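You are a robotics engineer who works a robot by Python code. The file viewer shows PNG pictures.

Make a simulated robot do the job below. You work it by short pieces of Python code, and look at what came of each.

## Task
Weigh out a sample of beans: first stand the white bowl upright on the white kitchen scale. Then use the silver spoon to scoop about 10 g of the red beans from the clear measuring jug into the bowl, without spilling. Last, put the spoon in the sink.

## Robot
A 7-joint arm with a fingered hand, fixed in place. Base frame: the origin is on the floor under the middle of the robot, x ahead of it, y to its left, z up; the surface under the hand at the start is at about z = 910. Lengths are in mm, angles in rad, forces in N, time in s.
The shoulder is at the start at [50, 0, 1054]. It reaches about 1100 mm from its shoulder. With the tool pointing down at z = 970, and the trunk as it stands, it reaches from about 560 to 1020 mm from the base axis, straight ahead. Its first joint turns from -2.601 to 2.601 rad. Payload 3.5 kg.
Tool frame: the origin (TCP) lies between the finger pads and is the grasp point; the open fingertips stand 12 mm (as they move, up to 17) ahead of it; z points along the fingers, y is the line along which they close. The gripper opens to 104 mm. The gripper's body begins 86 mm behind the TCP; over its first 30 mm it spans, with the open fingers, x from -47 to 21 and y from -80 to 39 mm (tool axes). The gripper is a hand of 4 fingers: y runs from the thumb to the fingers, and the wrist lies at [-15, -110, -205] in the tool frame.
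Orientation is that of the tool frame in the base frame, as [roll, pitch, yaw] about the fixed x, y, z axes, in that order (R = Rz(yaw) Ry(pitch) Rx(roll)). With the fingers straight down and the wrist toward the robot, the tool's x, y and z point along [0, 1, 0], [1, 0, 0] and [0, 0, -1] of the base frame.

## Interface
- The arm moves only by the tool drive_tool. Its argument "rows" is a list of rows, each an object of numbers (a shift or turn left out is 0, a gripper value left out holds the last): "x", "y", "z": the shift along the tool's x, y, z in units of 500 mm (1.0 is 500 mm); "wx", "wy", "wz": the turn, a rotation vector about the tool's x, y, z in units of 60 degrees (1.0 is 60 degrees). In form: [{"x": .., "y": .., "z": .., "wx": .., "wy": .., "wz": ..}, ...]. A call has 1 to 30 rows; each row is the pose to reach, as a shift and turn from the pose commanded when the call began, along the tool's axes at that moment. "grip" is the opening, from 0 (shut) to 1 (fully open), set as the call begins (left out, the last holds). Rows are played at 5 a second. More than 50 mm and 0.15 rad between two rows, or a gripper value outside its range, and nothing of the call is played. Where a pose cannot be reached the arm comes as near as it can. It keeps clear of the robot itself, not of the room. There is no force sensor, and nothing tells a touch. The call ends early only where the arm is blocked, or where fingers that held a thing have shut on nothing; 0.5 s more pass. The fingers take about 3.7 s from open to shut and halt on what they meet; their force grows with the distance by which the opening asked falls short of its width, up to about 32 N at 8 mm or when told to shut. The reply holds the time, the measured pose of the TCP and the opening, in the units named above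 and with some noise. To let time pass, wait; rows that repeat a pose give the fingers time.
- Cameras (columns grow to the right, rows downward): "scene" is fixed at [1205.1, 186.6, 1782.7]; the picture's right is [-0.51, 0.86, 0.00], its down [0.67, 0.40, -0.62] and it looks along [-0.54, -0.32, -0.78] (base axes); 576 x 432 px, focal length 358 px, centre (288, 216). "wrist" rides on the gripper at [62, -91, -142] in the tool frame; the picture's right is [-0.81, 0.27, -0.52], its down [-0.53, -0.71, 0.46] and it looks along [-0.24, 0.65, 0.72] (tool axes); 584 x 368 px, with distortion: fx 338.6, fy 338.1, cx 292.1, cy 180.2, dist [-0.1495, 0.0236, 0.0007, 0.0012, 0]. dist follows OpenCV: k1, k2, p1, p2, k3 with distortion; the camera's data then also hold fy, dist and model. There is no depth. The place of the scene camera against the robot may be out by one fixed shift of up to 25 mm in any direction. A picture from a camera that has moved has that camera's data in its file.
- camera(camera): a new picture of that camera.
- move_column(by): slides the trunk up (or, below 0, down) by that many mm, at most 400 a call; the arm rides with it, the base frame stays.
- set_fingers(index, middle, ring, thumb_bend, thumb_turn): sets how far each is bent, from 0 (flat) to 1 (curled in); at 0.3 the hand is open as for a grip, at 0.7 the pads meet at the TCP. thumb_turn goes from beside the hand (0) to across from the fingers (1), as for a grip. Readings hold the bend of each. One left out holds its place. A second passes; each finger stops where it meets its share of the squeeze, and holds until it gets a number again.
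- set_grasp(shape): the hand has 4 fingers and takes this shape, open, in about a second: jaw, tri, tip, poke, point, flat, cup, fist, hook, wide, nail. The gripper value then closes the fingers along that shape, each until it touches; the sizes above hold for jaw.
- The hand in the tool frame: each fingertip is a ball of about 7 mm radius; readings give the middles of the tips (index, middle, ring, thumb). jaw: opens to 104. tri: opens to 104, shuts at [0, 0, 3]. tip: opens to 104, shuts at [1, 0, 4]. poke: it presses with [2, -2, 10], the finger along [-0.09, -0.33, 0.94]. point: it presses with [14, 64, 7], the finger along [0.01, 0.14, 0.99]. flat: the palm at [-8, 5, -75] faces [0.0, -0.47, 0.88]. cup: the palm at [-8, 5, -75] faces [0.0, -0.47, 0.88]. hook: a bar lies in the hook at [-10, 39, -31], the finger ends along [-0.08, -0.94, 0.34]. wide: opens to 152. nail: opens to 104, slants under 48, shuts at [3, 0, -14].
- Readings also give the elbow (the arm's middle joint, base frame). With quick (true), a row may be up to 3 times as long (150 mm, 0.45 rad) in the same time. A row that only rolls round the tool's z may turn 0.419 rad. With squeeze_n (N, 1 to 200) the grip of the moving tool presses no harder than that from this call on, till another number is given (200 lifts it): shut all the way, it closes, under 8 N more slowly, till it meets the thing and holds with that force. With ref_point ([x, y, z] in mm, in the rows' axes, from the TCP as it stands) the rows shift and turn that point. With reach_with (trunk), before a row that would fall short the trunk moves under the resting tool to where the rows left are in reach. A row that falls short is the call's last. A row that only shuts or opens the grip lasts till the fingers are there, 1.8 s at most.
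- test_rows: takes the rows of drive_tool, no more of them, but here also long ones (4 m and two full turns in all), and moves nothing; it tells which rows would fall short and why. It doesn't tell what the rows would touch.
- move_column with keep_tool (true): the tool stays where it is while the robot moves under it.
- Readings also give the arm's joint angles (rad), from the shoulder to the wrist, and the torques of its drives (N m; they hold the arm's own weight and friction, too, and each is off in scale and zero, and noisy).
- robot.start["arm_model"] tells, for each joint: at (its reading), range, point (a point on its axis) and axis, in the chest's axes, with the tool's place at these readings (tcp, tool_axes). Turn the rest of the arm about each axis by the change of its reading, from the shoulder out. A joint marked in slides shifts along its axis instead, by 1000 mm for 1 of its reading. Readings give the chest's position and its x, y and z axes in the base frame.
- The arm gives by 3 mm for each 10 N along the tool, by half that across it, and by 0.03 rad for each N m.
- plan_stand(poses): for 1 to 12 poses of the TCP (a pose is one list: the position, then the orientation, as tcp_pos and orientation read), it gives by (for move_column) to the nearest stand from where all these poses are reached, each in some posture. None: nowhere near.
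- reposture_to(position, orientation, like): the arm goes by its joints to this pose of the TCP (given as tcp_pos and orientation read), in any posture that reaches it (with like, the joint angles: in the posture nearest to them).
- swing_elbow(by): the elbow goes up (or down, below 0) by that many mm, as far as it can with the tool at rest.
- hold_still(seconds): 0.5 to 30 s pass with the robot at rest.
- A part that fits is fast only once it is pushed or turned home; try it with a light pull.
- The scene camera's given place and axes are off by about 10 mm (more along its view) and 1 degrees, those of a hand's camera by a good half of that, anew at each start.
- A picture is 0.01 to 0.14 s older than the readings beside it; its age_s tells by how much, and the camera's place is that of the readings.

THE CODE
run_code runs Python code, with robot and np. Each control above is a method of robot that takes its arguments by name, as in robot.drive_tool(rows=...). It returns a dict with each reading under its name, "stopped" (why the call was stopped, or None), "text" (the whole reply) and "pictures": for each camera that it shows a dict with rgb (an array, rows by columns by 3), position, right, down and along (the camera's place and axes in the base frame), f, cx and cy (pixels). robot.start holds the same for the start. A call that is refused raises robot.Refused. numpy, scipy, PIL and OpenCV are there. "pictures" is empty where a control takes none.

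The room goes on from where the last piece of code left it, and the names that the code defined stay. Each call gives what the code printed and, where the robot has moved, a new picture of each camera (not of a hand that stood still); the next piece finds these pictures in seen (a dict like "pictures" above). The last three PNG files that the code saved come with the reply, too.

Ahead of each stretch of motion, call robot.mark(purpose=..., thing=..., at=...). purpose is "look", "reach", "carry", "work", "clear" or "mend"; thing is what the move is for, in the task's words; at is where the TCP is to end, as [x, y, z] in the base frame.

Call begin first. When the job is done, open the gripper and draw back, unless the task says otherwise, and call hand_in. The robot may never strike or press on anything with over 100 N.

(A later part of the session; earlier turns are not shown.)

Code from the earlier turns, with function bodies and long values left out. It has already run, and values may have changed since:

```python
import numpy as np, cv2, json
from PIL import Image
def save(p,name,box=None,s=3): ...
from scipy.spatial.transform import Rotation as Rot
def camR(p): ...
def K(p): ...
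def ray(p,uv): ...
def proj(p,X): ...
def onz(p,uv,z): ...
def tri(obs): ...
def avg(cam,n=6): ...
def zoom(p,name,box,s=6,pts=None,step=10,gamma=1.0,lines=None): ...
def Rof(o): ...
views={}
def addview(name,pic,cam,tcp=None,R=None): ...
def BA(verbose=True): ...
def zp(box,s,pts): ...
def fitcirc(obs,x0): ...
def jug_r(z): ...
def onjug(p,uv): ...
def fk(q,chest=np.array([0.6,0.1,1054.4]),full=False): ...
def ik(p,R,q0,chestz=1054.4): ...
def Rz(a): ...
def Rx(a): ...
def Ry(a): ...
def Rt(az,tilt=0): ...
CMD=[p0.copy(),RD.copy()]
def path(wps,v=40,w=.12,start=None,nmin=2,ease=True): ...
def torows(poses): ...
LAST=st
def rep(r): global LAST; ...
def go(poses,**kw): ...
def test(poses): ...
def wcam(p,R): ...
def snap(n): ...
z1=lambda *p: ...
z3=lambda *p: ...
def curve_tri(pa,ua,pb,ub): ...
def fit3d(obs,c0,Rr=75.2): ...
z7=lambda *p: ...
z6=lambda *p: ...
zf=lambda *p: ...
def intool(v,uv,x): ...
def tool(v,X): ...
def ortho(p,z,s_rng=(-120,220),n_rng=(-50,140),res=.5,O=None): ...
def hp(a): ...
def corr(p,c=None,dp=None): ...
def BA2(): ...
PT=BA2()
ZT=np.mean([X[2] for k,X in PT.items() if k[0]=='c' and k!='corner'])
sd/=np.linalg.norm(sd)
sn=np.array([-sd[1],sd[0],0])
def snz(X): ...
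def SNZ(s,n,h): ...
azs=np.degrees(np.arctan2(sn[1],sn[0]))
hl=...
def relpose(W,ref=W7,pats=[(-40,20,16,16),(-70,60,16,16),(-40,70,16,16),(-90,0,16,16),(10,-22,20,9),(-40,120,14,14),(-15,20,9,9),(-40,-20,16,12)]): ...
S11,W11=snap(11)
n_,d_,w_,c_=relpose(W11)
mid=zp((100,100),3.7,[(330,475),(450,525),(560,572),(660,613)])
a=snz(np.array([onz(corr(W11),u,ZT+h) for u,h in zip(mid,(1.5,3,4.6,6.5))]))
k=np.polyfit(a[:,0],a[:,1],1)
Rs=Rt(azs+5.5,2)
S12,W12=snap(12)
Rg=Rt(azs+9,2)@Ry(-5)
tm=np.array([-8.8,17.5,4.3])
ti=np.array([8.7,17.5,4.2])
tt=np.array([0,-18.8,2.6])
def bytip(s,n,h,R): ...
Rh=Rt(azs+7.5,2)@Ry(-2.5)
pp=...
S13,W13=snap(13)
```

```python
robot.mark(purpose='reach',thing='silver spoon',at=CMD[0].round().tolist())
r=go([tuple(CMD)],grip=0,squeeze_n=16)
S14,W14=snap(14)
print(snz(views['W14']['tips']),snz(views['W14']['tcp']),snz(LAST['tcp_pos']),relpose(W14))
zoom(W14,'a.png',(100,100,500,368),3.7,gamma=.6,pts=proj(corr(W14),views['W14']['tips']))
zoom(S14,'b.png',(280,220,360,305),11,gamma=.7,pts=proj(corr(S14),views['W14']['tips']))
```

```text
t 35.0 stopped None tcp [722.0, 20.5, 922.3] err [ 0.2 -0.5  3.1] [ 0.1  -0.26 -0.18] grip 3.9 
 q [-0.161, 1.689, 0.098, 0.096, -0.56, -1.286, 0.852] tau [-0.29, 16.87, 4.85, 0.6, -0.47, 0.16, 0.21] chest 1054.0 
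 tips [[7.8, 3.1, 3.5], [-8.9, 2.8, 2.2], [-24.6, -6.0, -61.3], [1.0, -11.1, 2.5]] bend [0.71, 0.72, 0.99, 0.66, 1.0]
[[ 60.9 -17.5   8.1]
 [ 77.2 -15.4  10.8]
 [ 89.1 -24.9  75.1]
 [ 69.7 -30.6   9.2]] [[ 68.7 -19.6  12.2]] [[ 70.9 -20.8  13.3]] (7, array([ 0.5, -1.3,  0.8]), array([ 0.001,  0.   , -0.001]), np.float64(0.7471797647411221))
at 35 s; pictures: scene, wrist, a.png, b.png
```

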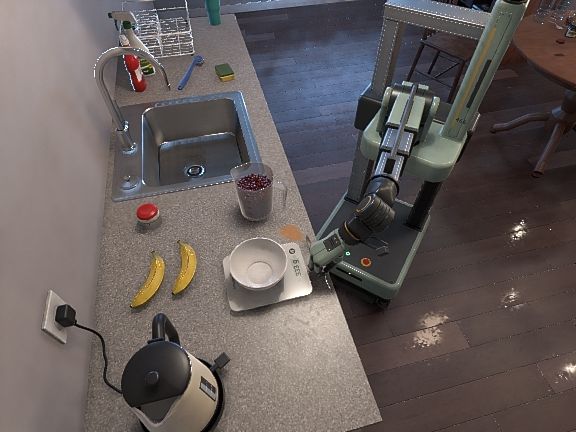

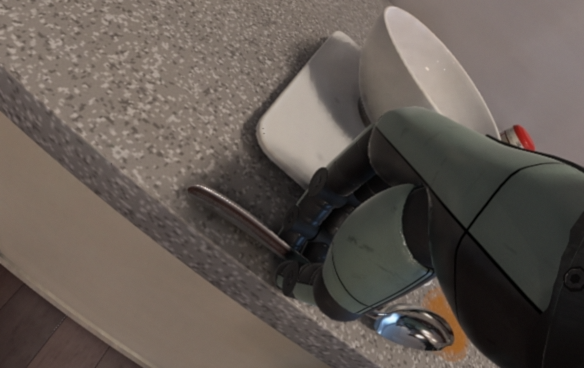

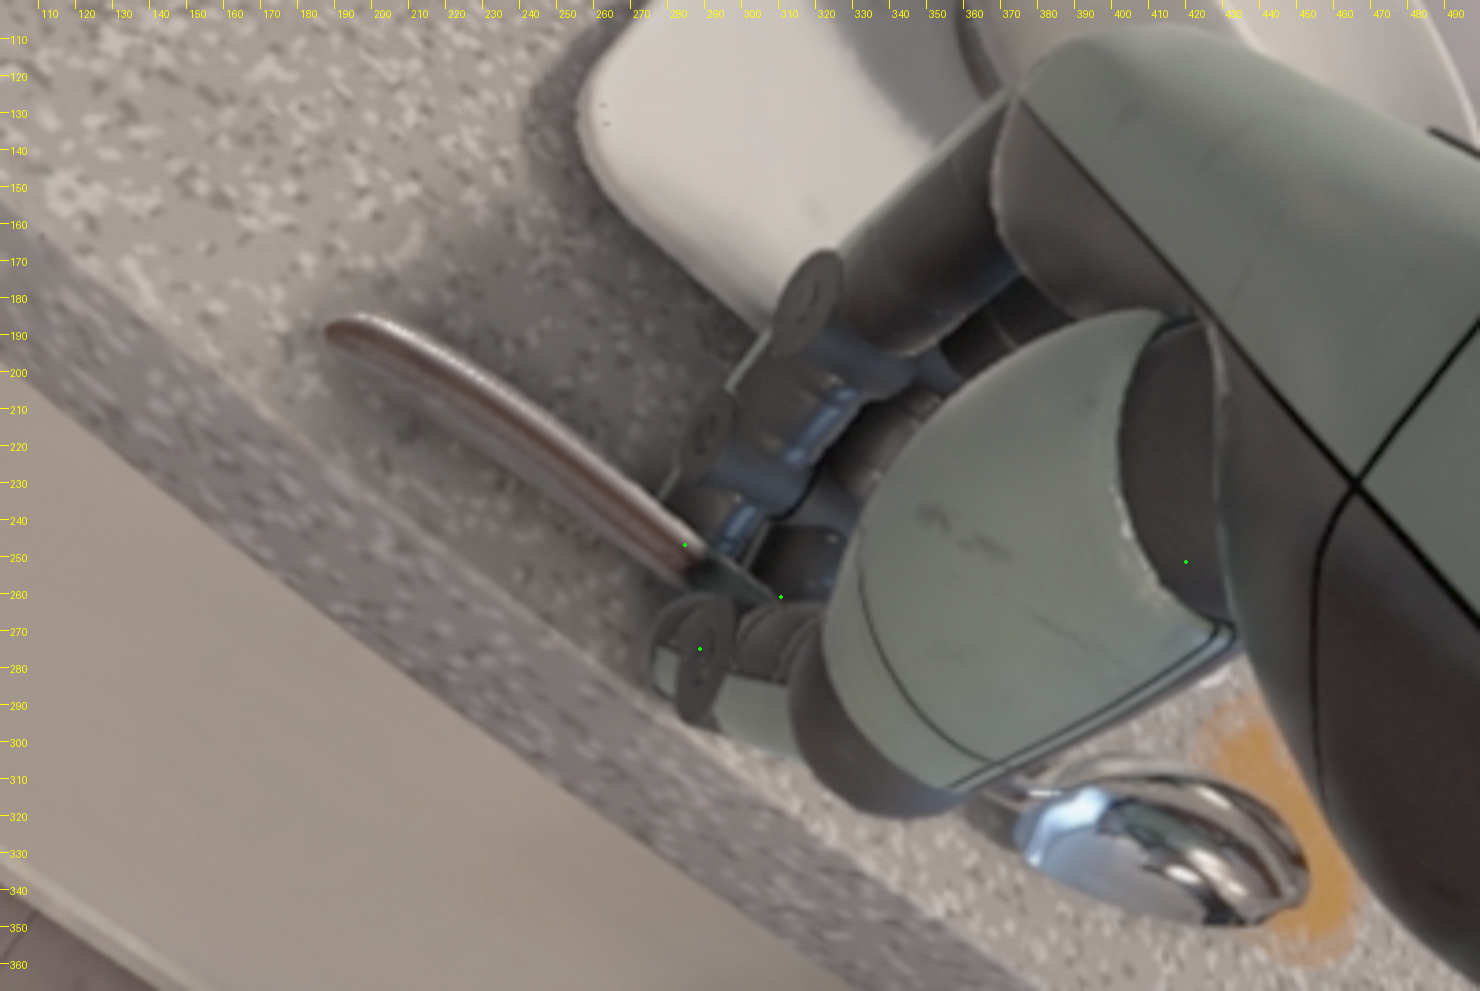

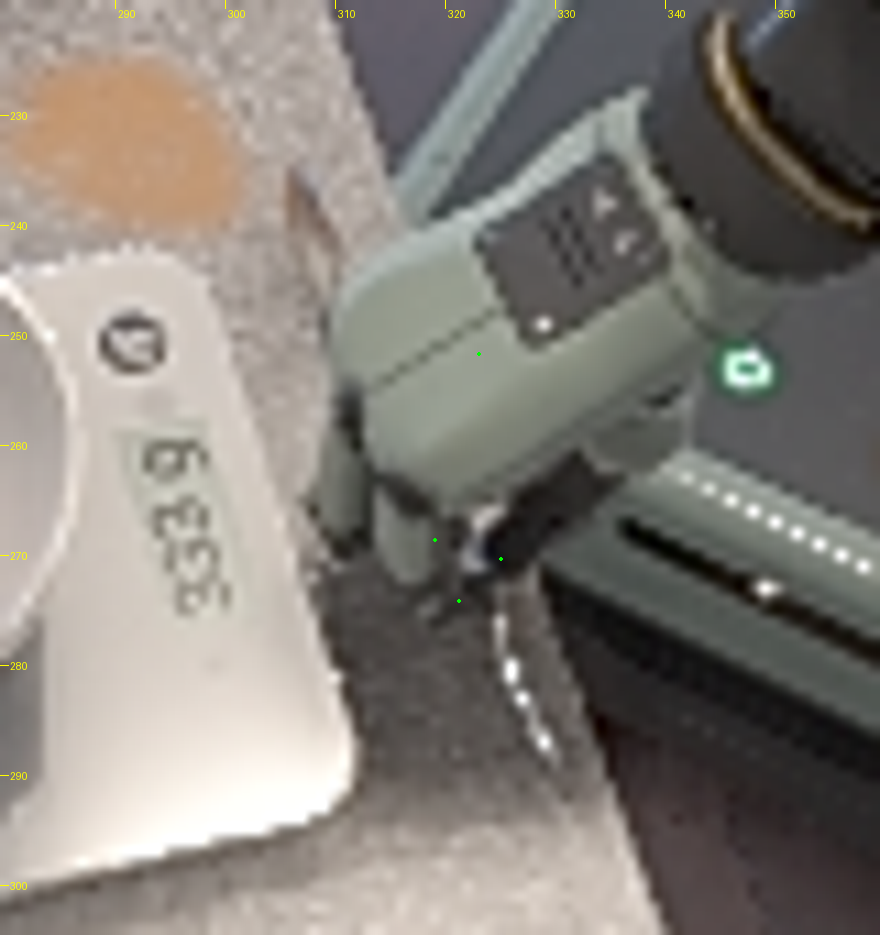

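```python
n_,d_,w_,c_=relpose(W14);W14['dp']=np.r_[d_[0]*sd+d_[1]*sn+[0,0,d_[2]],w_]
za=lambda *p: tuple(zp((100,100),3.7,[p])[0])
for nm,a,b in(('tip',(306,234.6),za(1308,880)),('end',(330.8,290.5),za(325,330))):
    X,e=tri([(corr(S14),a),(corr(W14),b)]);print(nm,snz(X),e,tool('W14',X-W14['dp'][:3]))
def Rsp(daz,pitch=0,roll=0):
    # spoon along tool -x toward azimuth daz, hollow toward tool -y; pitch>0 tip down; roll>0 turns tool z downward
    return Rz(daz)@Ry(pitch)@Rx(roll)@np.array([[-1,0,0],[0,0,-1],[0,-1,0.]]).T
print(Rsp(90),Rsp(90,0,90))
qn=np.array(LAST['joint angles'])
for cz in(1054,1200):
  for nm,q0 in(('flip',[.7,1.6,.05,.05,-2.2,1,-.8]),('pos',[.7,1.6,.05,.05,1,-1,2.3])):
    for daz,pt,rl,tip in[(102,0,0,[613,-215,1065]),(102,25,0,[613,-215,998]),(102,60,0,[626,-275,990]),(102,0,0,[820,-80,1050]),(102,20,60,[820,-80,965])]:
        R=Rsp(daz,pt,rl);p=np.array(tip)-R@[-158,-4,3];q,e=ik(p,R,q0,cz);print(cz,nm,pt,rl,p.round(),q,e,(p+R@[-15,-110,-205]).round())
zoom(S14,'b.png',(295,225,340,300),16,gamma=.8,step=5)
zoom(W14,'a.png',(350,280,470,368),10,gamma=.8)
```

```text
tip [[184.6  -4.1  29.6]] [0.9, 0.9] [-117.6   -0.6   -6.7]
end [[  4.8 -30.    9.3]] [2.7, 2.7] [65.1  0.8 -1.9]
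[[-0.  0.  1.]
 [-1.  0. -0.]
 [ 0. -1.  0.]] [[-0. -1.  0.]
 [-1.  0. -0.]
 [ 0. -0. -1.]]
1054 flip 0 0 [ 643. -370. 1061.] [ 0.799  1.779  0.084  0.084 -2.357  1.273 -1.046] 0.0 [ 439. -398. 1171.]
1054 flip 25 0 [ 640. -357. 1061.] [ 0.737  1.767  0.059  0.059 -2.498  0.983 -1.307] 0.0 [ 427. -341. 1155.]
1054 flip 60 0 [ 640. -356. 1125.] [ 0.682  1.805  0.043  0.043 -2.612  0.622 -1.68 ] 0.0 [ 418. -298. 1167.]
1054 flip 0 0 [ 850. -235. 1046.] [ 0.416  1.727  0.129  0.129 -2.549  0.993 -0.763] 0.0 [ 646. -263. 1156.]
1054 flip 20 60 [ 846. -226. 1020.] [ 0.367  1.807  0.197  0.197 -2.862  1.742 -0.522] 190.4 [ 819. -136. 1233.]
1054 pos 0 0 [ 643. -370. 1061.] [ 0.799  1.778  0.084  0.084  0.785 -1.273  2.095] 0.0 [ 439. -398. 1171.]
1054 pos 25 0 [ 640. -357. 1061.] [ 0.737  1.766  0.059  0.059  0.644 -0.983  1.834] 0.0 [ 427. -341. 1155.]
1054 pos 60 0 [ 640. -356. 1125.] [ 0.683  1.805  0.043  0.043  0.53  -0.622  1.461] 0.0 [ 418. -298. 1167.]
1054 pos 0 0 [ 850. -235. 1046.] [ 0.417  1.727  0.129  0.129  0.593 -0.993  2.378] 0.0 [ 646. -263. 1156.]
1054 pos 20 60 [ 846. -226. 1020.] [ 0.175  1.797  0.2    0.2   -0.376 -1.766  2.699] 0.0 [ 819. -136. 1233.]
1200 flip 0 0 [ 643. -370. 1061.] [ 0.798  1.519  0.078  0.078 -2.279  1.096 -1.252] 0.0 [ 439. -398. 1171.]
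1200 flip 25 0 [ 640. -357. 1061.] [ 0.737  1.482  0.055  0.055 -2.339  0.768 -1.552] 0.0 [ 427. -341. 1155.]
1200 flip 60 0 [ 640. -356. 1125.] [ 0.682  1.501  0.037  0.037 -2.247  0.387 -2.093] 0.0 [ 418. -298. 1167.]
1200 flip 0 0 [ 850. -235. 1046.] [ 0.416  1.504  0.126  0.126 -2.443  0.814 -0.934] 0.0 [ 646. -263. 1156.]
1200 flip 20 60 [ 846. -226. 1020.] [ 0.37   1.614  0.182  0.182 -2.862  1.515 -0.594] 191.3 [ 819. -136. 1233.]
1200 pos 0 0 [ 643. -370. 1061.] [ 0.799  1.519  0.078  0.078  0.863 -1.096  1.889] 0.0 [ 439. -398. 1171.]
1200 pos 25 0 [ 640. -357. 1061.] [ 0.737  1.481  0.055  0.055  0.803 -0.768  1.589] 0.0 [ 427. -341. 1155.]
1200 pos 60 0 [ 640. -356. 1125.] [ 0.682  1.5    0.037  0.037  0.896 -0.387  1.048] 0.0 [ 418. -298. 1167.]
1200 pos 0 0 [ 850. -235. 1046.] [ 0.417  1.503  0.126  0.126  0.699 -0.814  2.208] 0.0 [ 646. -263. 1156.]
1200 pos 20 60 [ 846. -226. 1020.] [ 0.175  1.613  0.191  0.191 -0.369 -1.596  2.766] 0.0 [ 819. -136. 1233.]
at 35 s; pictures: b.png, a.png
```

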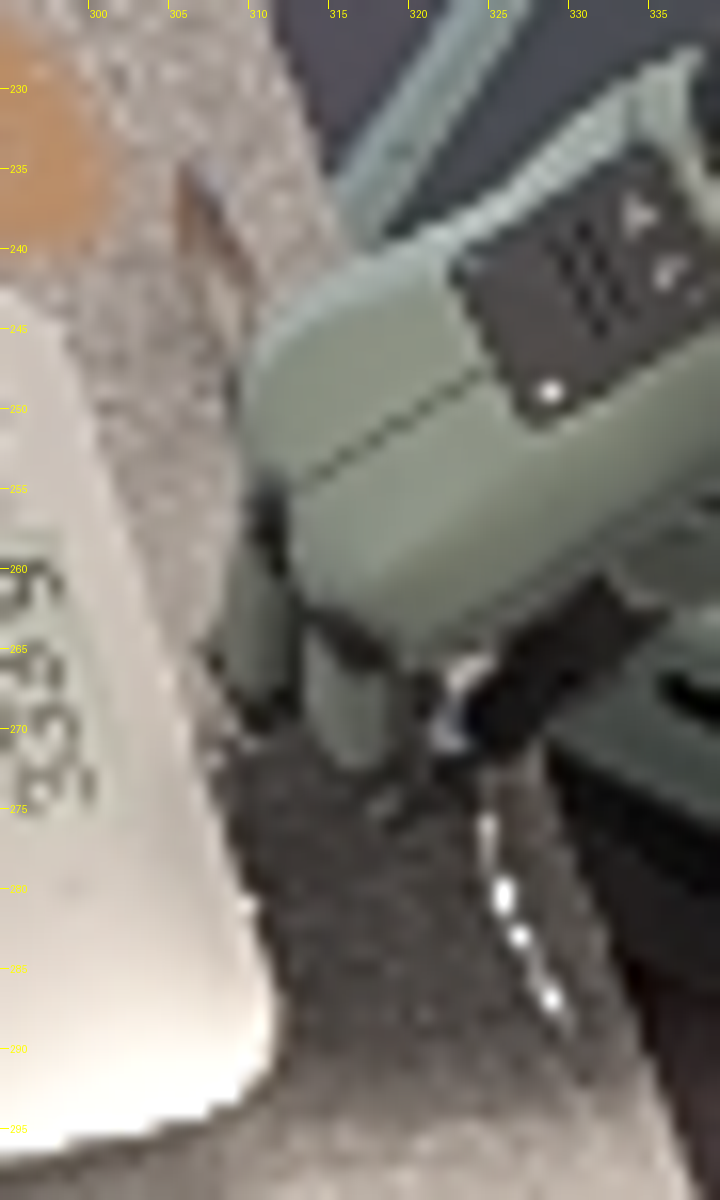

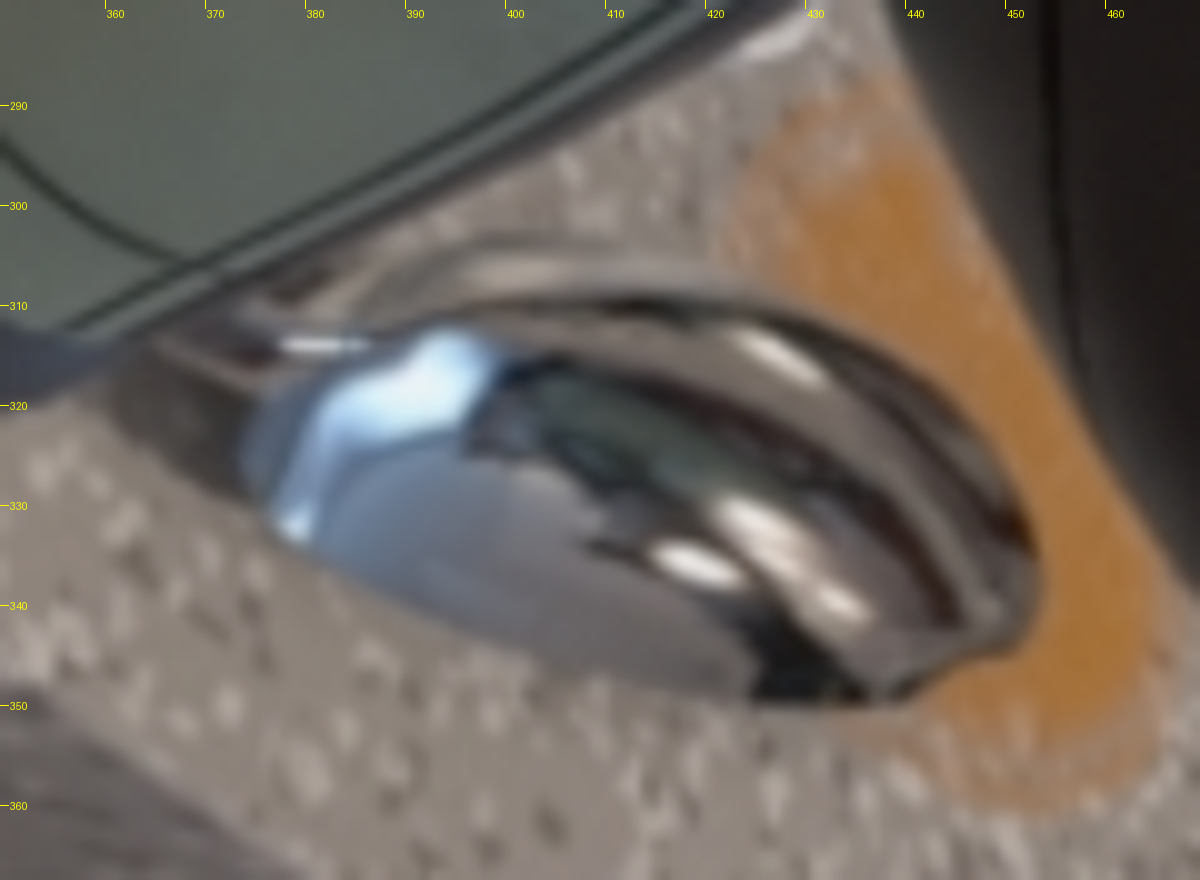

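```python
Rv=Rsp(-52+90,-90,0)
Rv=Rot.from_rotvec(np.radians(6)*Rv[:,1]).as_matrix()@Rv
print(Rv)
Pv=SNZ(-35,22,92)
c=CMD[0].copy()
half=(Rot.from_rotvec(.45*Rot.from_matrix(Rv@Rg.T).as_rotvec())).as_matrix()@Rg
pp=path([(c+[0,0,12],Rg),(c+[0,0,32]-5*sd,Rg),(SNZ(20,-5,95),half),(Pv,Rv)],v=13,w=.125)
test(pp+[(Pv-[0,0,65],Rv)])
q=qn
for a,b in pp+[(Pv-[0,0,62],Rv)]:
    q,e=ik(a,b,q);print(snz(a)[0],q,e,'end',snz(a+b@[69,-2,5])[0],'tip',snz(a+b@[-118,-1,-7])[0],'cam',snz(a+b@[69,-90,-146])[0])
```

```text
[[-0.064  0.788  0.612]
 [ 0.082  0.616 -0.784]
 [-0.995 -0.    -0.105]]
every row is in reach
fingertips at the last pose, as now bent (base frame): [[834.0, 61.0, 929.0], [833.0, 60.0, 946.0], [789.0, 103.0, 969.0], [822.0, 52.0, 936.0]]
[ 70.7 -21.3  13.1] [-0.164  1.688  0.096  0.096 -0.562 -1.286  0.85 ] 0.0 end [  3.5 -33.6   2.1] tip [186.5  -4.6  30.4] cam [   5.1 -127.7  149.3]
[ 70.7 -21.3  21.9] [-0.164  1.703  0.097  0.097 -0.559 -1.298  0.842] 0.0 end [  3.5 -33.6  10.8] tip [186.5  -4.6  39.1] cam [   5.1 -127.7  158.1]
[ 68.7 -21.4  33.7] [-0.165  1.723  0.098  0.098 -0.554 -1.317  0.836] 0.0 end [  1.4 -33.5  22.9] tip [184.6  -5.   50.5] cam [   3.2 -127.1  170.5]
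[ 65.  -21.2  44.1] [-0.17   1.738  0.101  0.101 -0.559 -1.33   0.825] 0.0 end [ -2.2 -33.7  32.8] tip [180.6  -4.2  61.7] cam [  -0.7 -128.2  179.8]
[ 60.5 -20.3  53.8] [-0.182  1.748  0.103  0.103 -0.588 -1.332  0.795] 0.0 end [ -6.  -34.3  40.3] tip [175.   -0.5  75.1] cam [  -5.7 -133.   184.6]
[ 54.8 -18.6  63.7] [-0.2    1.754  0.105  0.105 -0.635 -1.324  0.747] 0.0 end [-10.1 -35.2  46.4] tip [167.1   5.6  91.4] cam [ -11.5 -140.7  185.7]
[ 48.3 -16.4  73.1] [-0.221  1.755  0.106  0.106 -0.697 -1.305  0.685] 0.0 end [-14.2 -35.8  50.7] tip [156.9  13.  109.4] cam [ -16.8 -150.2  182.9]
[ 41.3 -13.8  81.6] [-0.243  1.751  0.107  0.107 -0.766 -1.273  0.614] 0.0 end [-17.7 -36.   53.2] tip [144.5  20.7 127.9] cam [ -20.5 -160.1  176.2]
[ 34.2 -10.9  88.4] [-0.263  1.741  0.107  0.107 -0.84  -1.229  0.538] 0.0 end [-20.5 -35.3  53.6] tip [130.2  27.6 145.7] cam [ -21.8 -169.2  165.9]
[27.1 -8.  93.1] [-0.281  1.726  0.107  0.107 -0.912 -1.175  0.464] 0.0 end [-22.2 -33.7  51.9] tip [114.6  33.1 161.2] cam [ -20.3 -176.5  152.6]
[20.5 -5.2 95. ] [-0.294  1.706  0.105  0.105 -0.982 -1.114  0.395] 0.0 end [-23.1 -31.2  47.9] tip [ 98.6  36.9 173.1] cam [ -16.4 -181.5  136.9]
[14.4 -2.6 95. ] [-0.302  1.684  0.103  0.103 -1.046 -1.051  0.335] 0.0 end [-23.6 -27.9  42.9] tip [ 83.   39.  181.8] cam [ -11.1 -183.8  120.8]
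[ 8.2  0.2 95. ] [-0.307  1.663  0.101  0.101 -1.104 -0.988  0.281] 0.0 end [-24.2 -23.8  38.7] tip [ 67.5  39.9 189.2] cam [  -5.2 -183.8  106.4]
[ 2.   3.  94.9] [-0.309  1.643  0.099  0.099 -1.158 -0.925  0.231] 0.0 end [-25.  -19.1  35.2] tip [ 52.4  40.  195.2] cam [   0.9 -181.8   93.5]
[-4.2  6.  94.7] [-0.307  1.624  0.098  0.098 -1.208 -0.863  0.184] 0.0 end [-26.1 -13.9  32.2] tip [ 37.5  39.4 200.2] cam [   7.2 -178.1   81.9]
[-10.4   9.   94.5] [-0.303  1.606  0.097  0.097 -1.257 -0.8    0.14 ] 0.0 end [-27.3  -8.2  29.6] tip [ 23.   38.2 204.1] cam [  13.6 -172.9   71.5]
[-16.6  12.1  94.1] [-0.297  1.589  0.096  0.096 -1.304 -0.736  0.098] 0.0 end [-28.6  -2.   27.4] tip [  8.6  36.4 207. ] cam [  20.2 -166.2   62. ]
[-22.7  15.3  93.6] [-0.289  1.573  0.095  0.095 -1.352 -0.669  0.057] 0.0 end [-30.1   4.7  25.6] tip [ -5.5  34.  209.1] cam [  27.  -158.2   53.4]
[-28.9  18.6  92.9] [-0.278  1.557  0.094  0.094 -1.402 -0.599  0.017] 0.0 end [-31.6  11.8  24.1] tip [-19.6  31.  210.1] cam [  34.1 -148.7   45.6]
[-33.5  21.1  92.2] [-0.267  1.545  0.093  0.093 -1.442 -0.544 -0.012] 0.0 end [-32.8  17.6  23.1] tip [-30.1  28.3 210.2] cam [  39.8 -140.5   40.3]
[-35.  22.  92.] [-0.264  1.542  0.093  0.093 -1.455 -0.525 -0.022] 0.0 end [-33.2  19.6  22.9] tip [-33.5  27.3 210.1] cam [  41.7 -137.5   38.6]
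[-35.  22.  30.] [-0.264  1.437  0.096  0.096 -1.638 -0.522  0.188] 0.0 end [-33.2  19.6 -39.1] tip [-33.5  27.3 148.1] cam [  41.7 -137.5  -23.4]
at 35 s; pictures: scene, wrist
```

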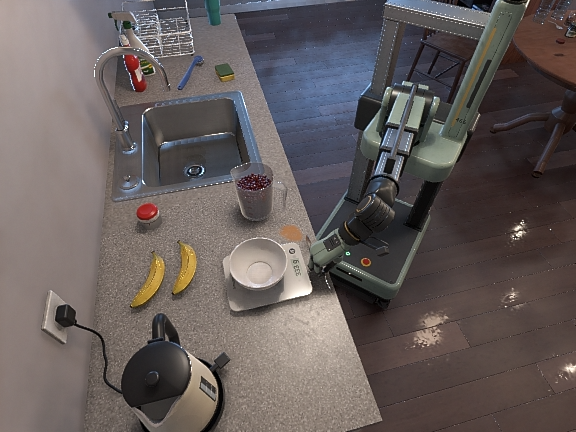

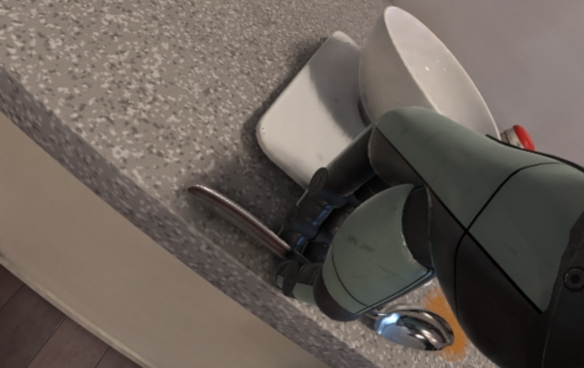

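```python
Pv=SNZ(-35,22,84)
pp=path([(c+[0,0,12],Rg),(c+[0,0,32]-4*sd+4*sn,Rg),(SNZ(20,12,85),half),(Pv,Rv)],v=13,w=.125)
robot.mark(purpose='carry',thing='silver spoon',at=Pv.round().tolist())
r=go(pp)
S15,W15=snap(15)
zoom(W15,'a.png',(100,100,500,368),3.7,gamma=.6,pts=proj(corr(W15),views['W15']['tips']))
zoom(S15,'b.png',(280,230,380,320),11,gamma=.7,pts=proj(corr(S15),views['W15']['tips']))
```

```text
t 39.8 stopped None tcp [828.5, 61.1, 994.8] err [-0.3 -0.1  1.8] [ 0.02 -0.02 -0.14] grip 0.2 
 q [-0.264, 1.534, 0.094, 0.094, -1.466, -0.527, -0.007] tau [-0.54, 20.66, -2.75, -1.38, -0.42, 0.16, 0.18] chest 1054.0 
 tips [[8.9, 3.1, 3.0], [-8.8, -0.4, 3.0], [-25.0, -3.9, -66.0], [0.6, -9.7, 2.8]] bend [0.71, 0.72, 1.0, 0.67, 1.0]
at 40 s; pictures: scene, wrist, a.png, b.png
```

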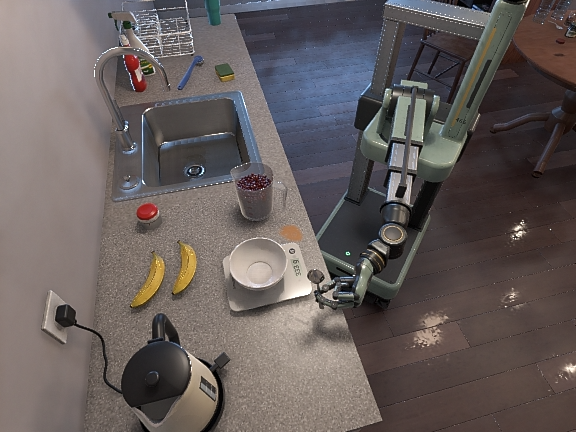

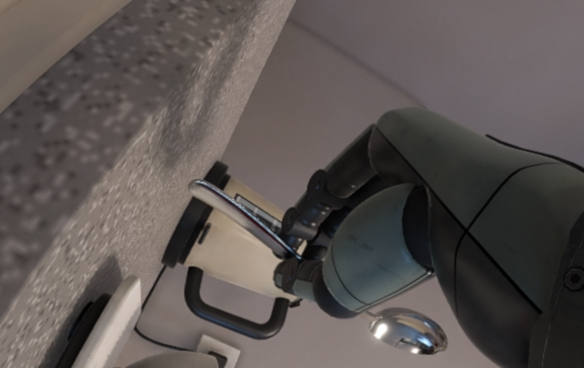

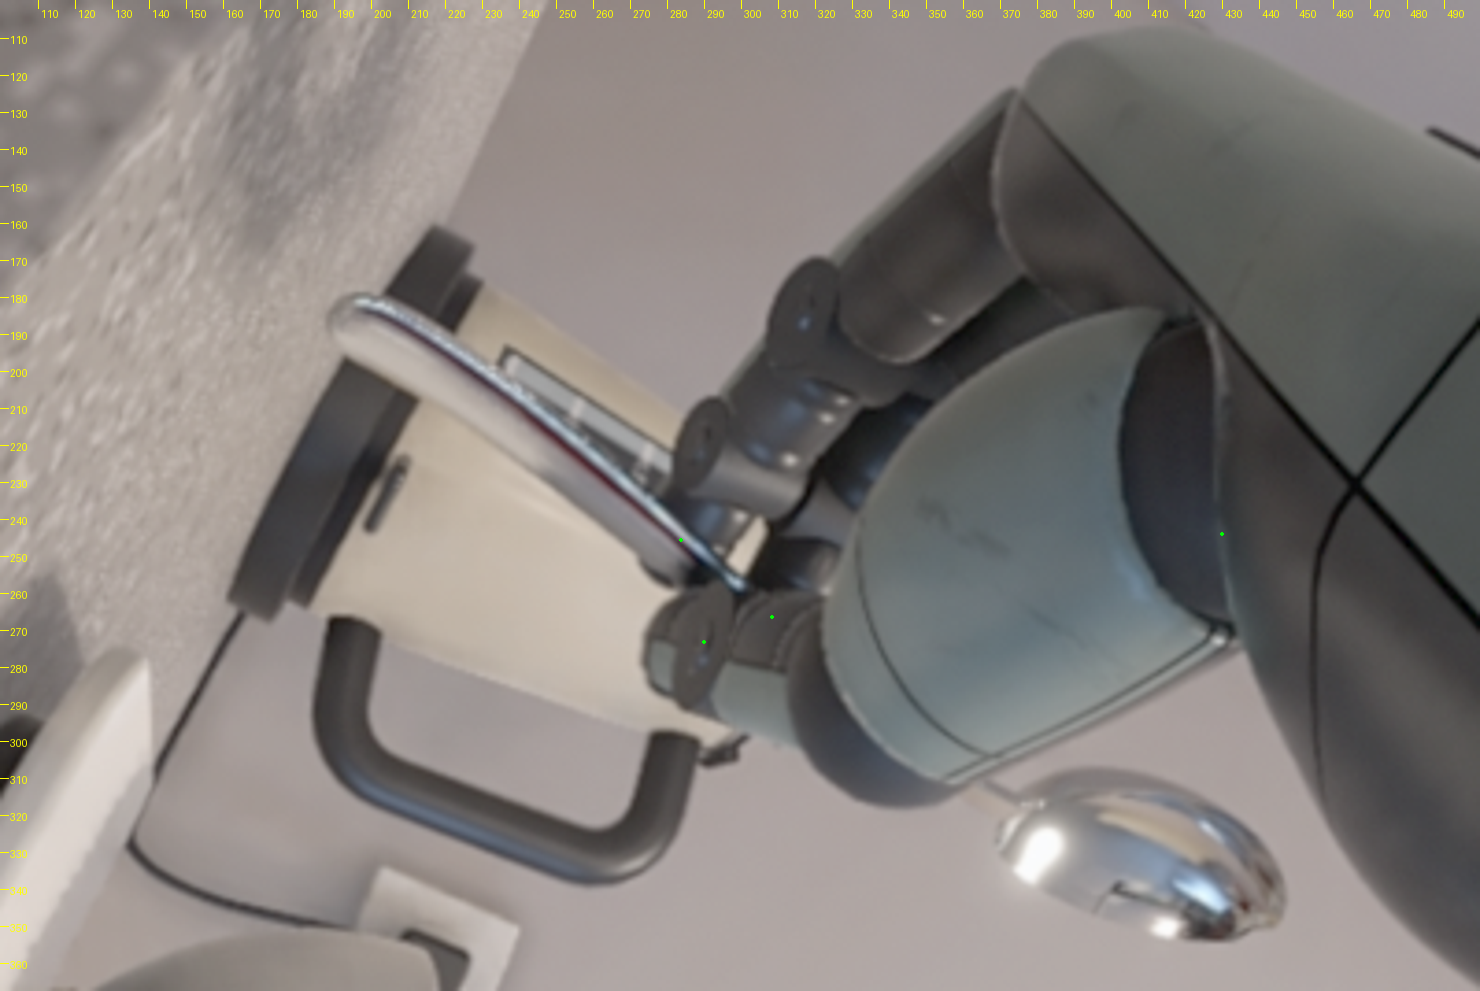

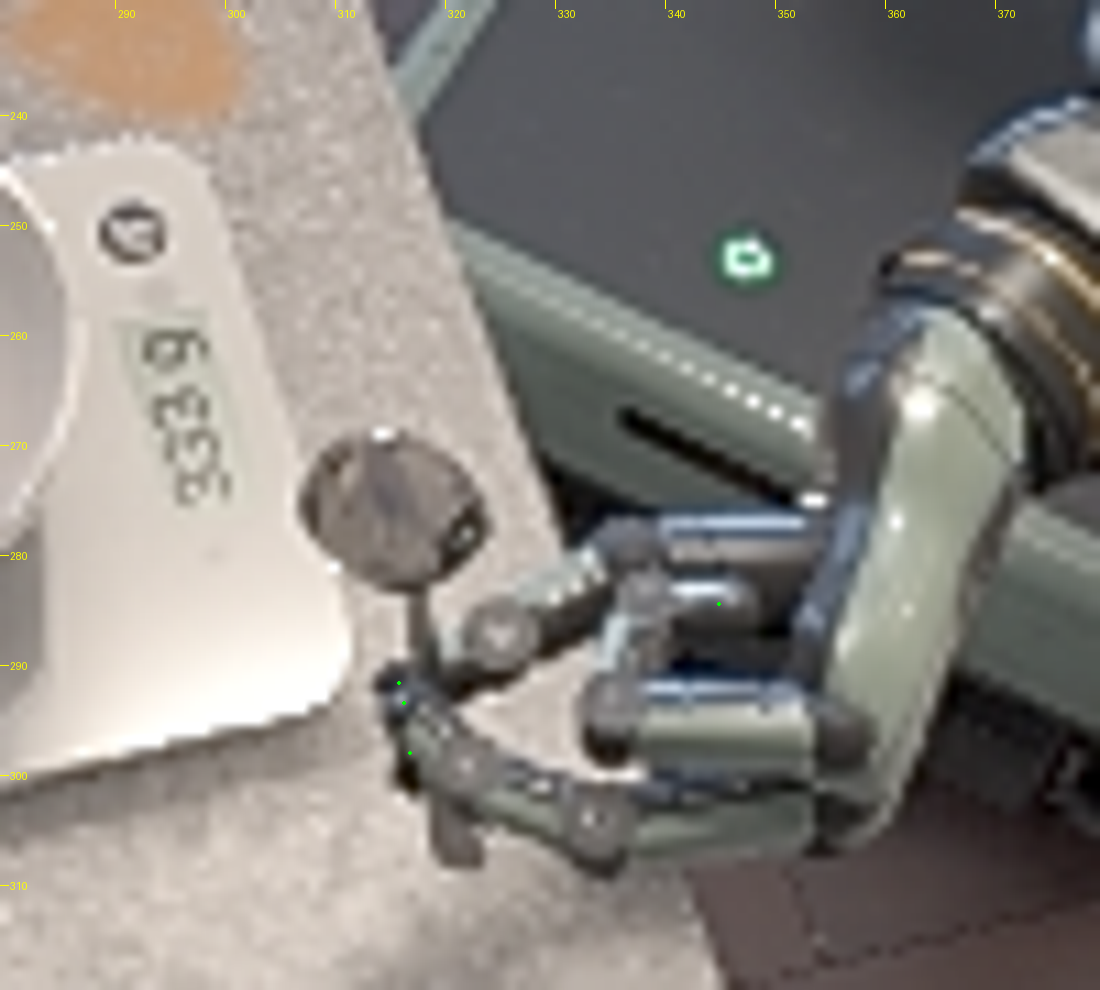

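```python
S15=avg('scene',10);views['S15']['pic']=S15
zb=lambda *p: tuple(zp((280,230),11,[p])[0])
for nm,a,b in(('tip',zb(380,428),za(1283,912)),('end',zb(461,868),za(330,318)),('neck',zb(415,595),za(1010,812)),('index',(317.8,299),za(679,545))):
    X,e=tri([(corr(S15),a),(corr(W15),b)]);print(nm,snz(X),e,tool('W15',X))
zoom(S15,'b.png',(303,265,343,313),24,gamma=.6,step=5)
zoom(W15,'a.png',(240,200,340,300),11,gamma=.5,step=5)
zoom(W14,'c.png',(240,200,340,300),11,gamma=.5,step=5)
```

```text
tip [[-29.1  38.7 209. ]] [0.2, 0.2] [-124.6   -2.7    3. ]
end [[-36.9  11.3  17.5]] [2.7, 2.7] [68.8  2.7 -5.1]
neck [[-24.9  26.9 138.3]] [4.6, 4.6] [-53.1  -7.9  -1.1]
index [[-36.6  24.1  75.4]] [2.0, 2.0] [9.9 3.6 1.6]
at 40 s; pictures: b.png, a.png, c.png
```

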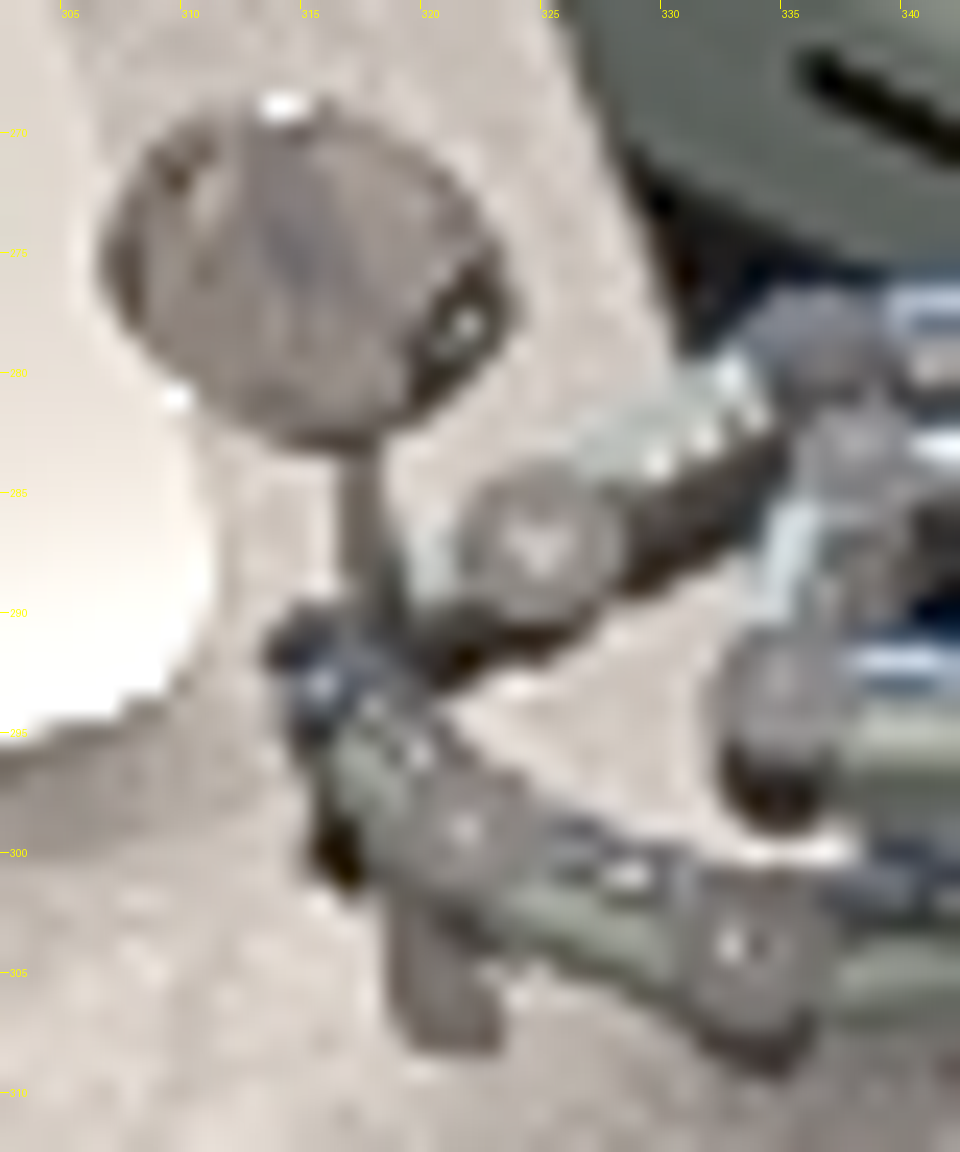

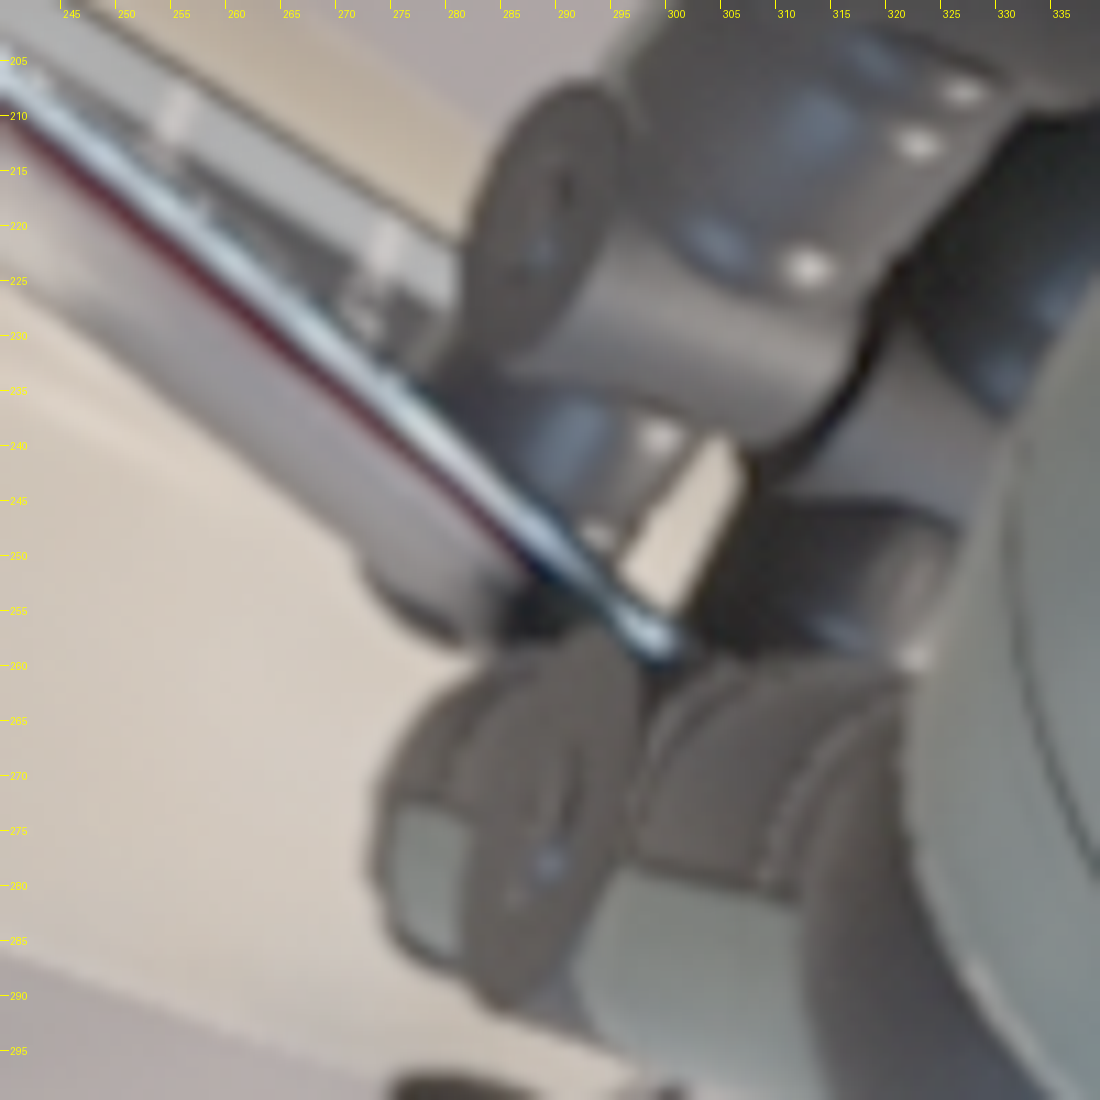

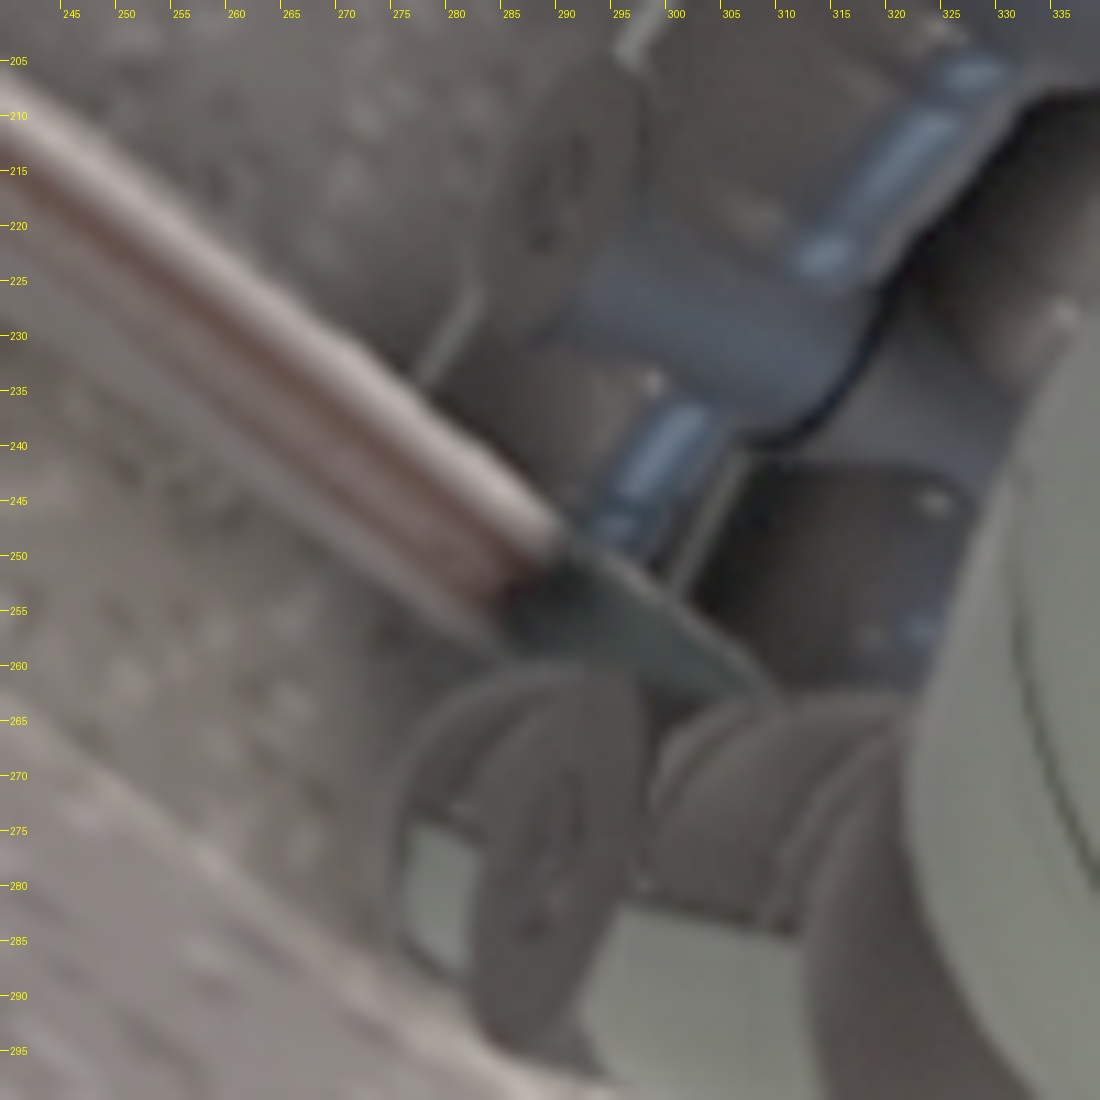

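```python
ax=Rv@np.array([1,.05,-.04]);ax/=np.linalg.norm(ax);print(ax)
Pc=SNZ(-52,56,67.5)
robot.mark(purpose='work',thing='silver spoon',at=(Pc+ax*42).round().tolist())
r=go(path([(SNZ(-50,52,77),Rv),(Pc+[0,0,3],Rv),(Pc,Rv)],v=10))
W16a=avg('wrist',2)
r=go([(Pc+ax*d,Rv) for d in(1,2,4,6,8,10)],squeeze_n=4)
S16,W16=snap(16)
def cmp(Ws,name,box=(170,165,470,368),s=2.5,g=.6):
    o=[np.array(Image.fromarray((255*(W['rgb']/255.)**g).astype('u1')).crop(box).resize((int((box[2]-box[0])*s),int((box[3]-box[1])*s)),Image.BICUBIC)) for W in Ws]
    Image.fromarray(np.hstack(o)).save(name)
cmp([W15,W16a],'c.png')
zoom(W16,'a.png',(100,100,500,368),3.7,gamma=.6)
zoom(S16,'b.png',(285,270,345,325),16,gamma=.6,step=5,pts=proj(corr(S16),views['W16']['tips']))
```

```text
[-0.049  0.144 -0.988]
t 41.9 stopped None tcp [865.4, 46.1, 978.0] err [ 1.  -1.7  1.5] [ 0.17 -0.03 -0.15] grip 0.2 
 q [-0.225, 1.508, 0.11, 0.11, -1.508, -0.487, 0.038] tau [0.36, 19.96, -4.13, -1.79, -0.27, 0.17, 0.29] chest 1054.0 
 tips [[9.1, 2.4, 2.9], [-8.8, -0.4, 3.0], [-25.0, -3.9, -66.0], [0.9, -10.8, 2.8]] bend [0.71, 0.72, 1.0, 0.67, 1.0]
t 43.6 stopped None tcp [864.9, 48.8, 967.7] err [ 1.  -0.5  1.1] [ 0.02 -0.02 -0.14] grip 0.2 
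 q [-0.23, 1.491, 0.11, 0.11, -1.543, -0.49, 0.077] tau [-0.77, 20.51, -4.67, -2.75, -0.39, -0.03, 0.33] chest 1054.0 
 tips [[9.1, 2.4, 2.9], [-8.8, -0.4, 3.0], [-24.7, -5.1, -62.2], [0.1, -8.9, 2.2]] bend [0.71, 0.72, 1.0, 0.68, 1.0]
at 44 s; pictures: scene, wrist, c.png, a.png, b.png
```

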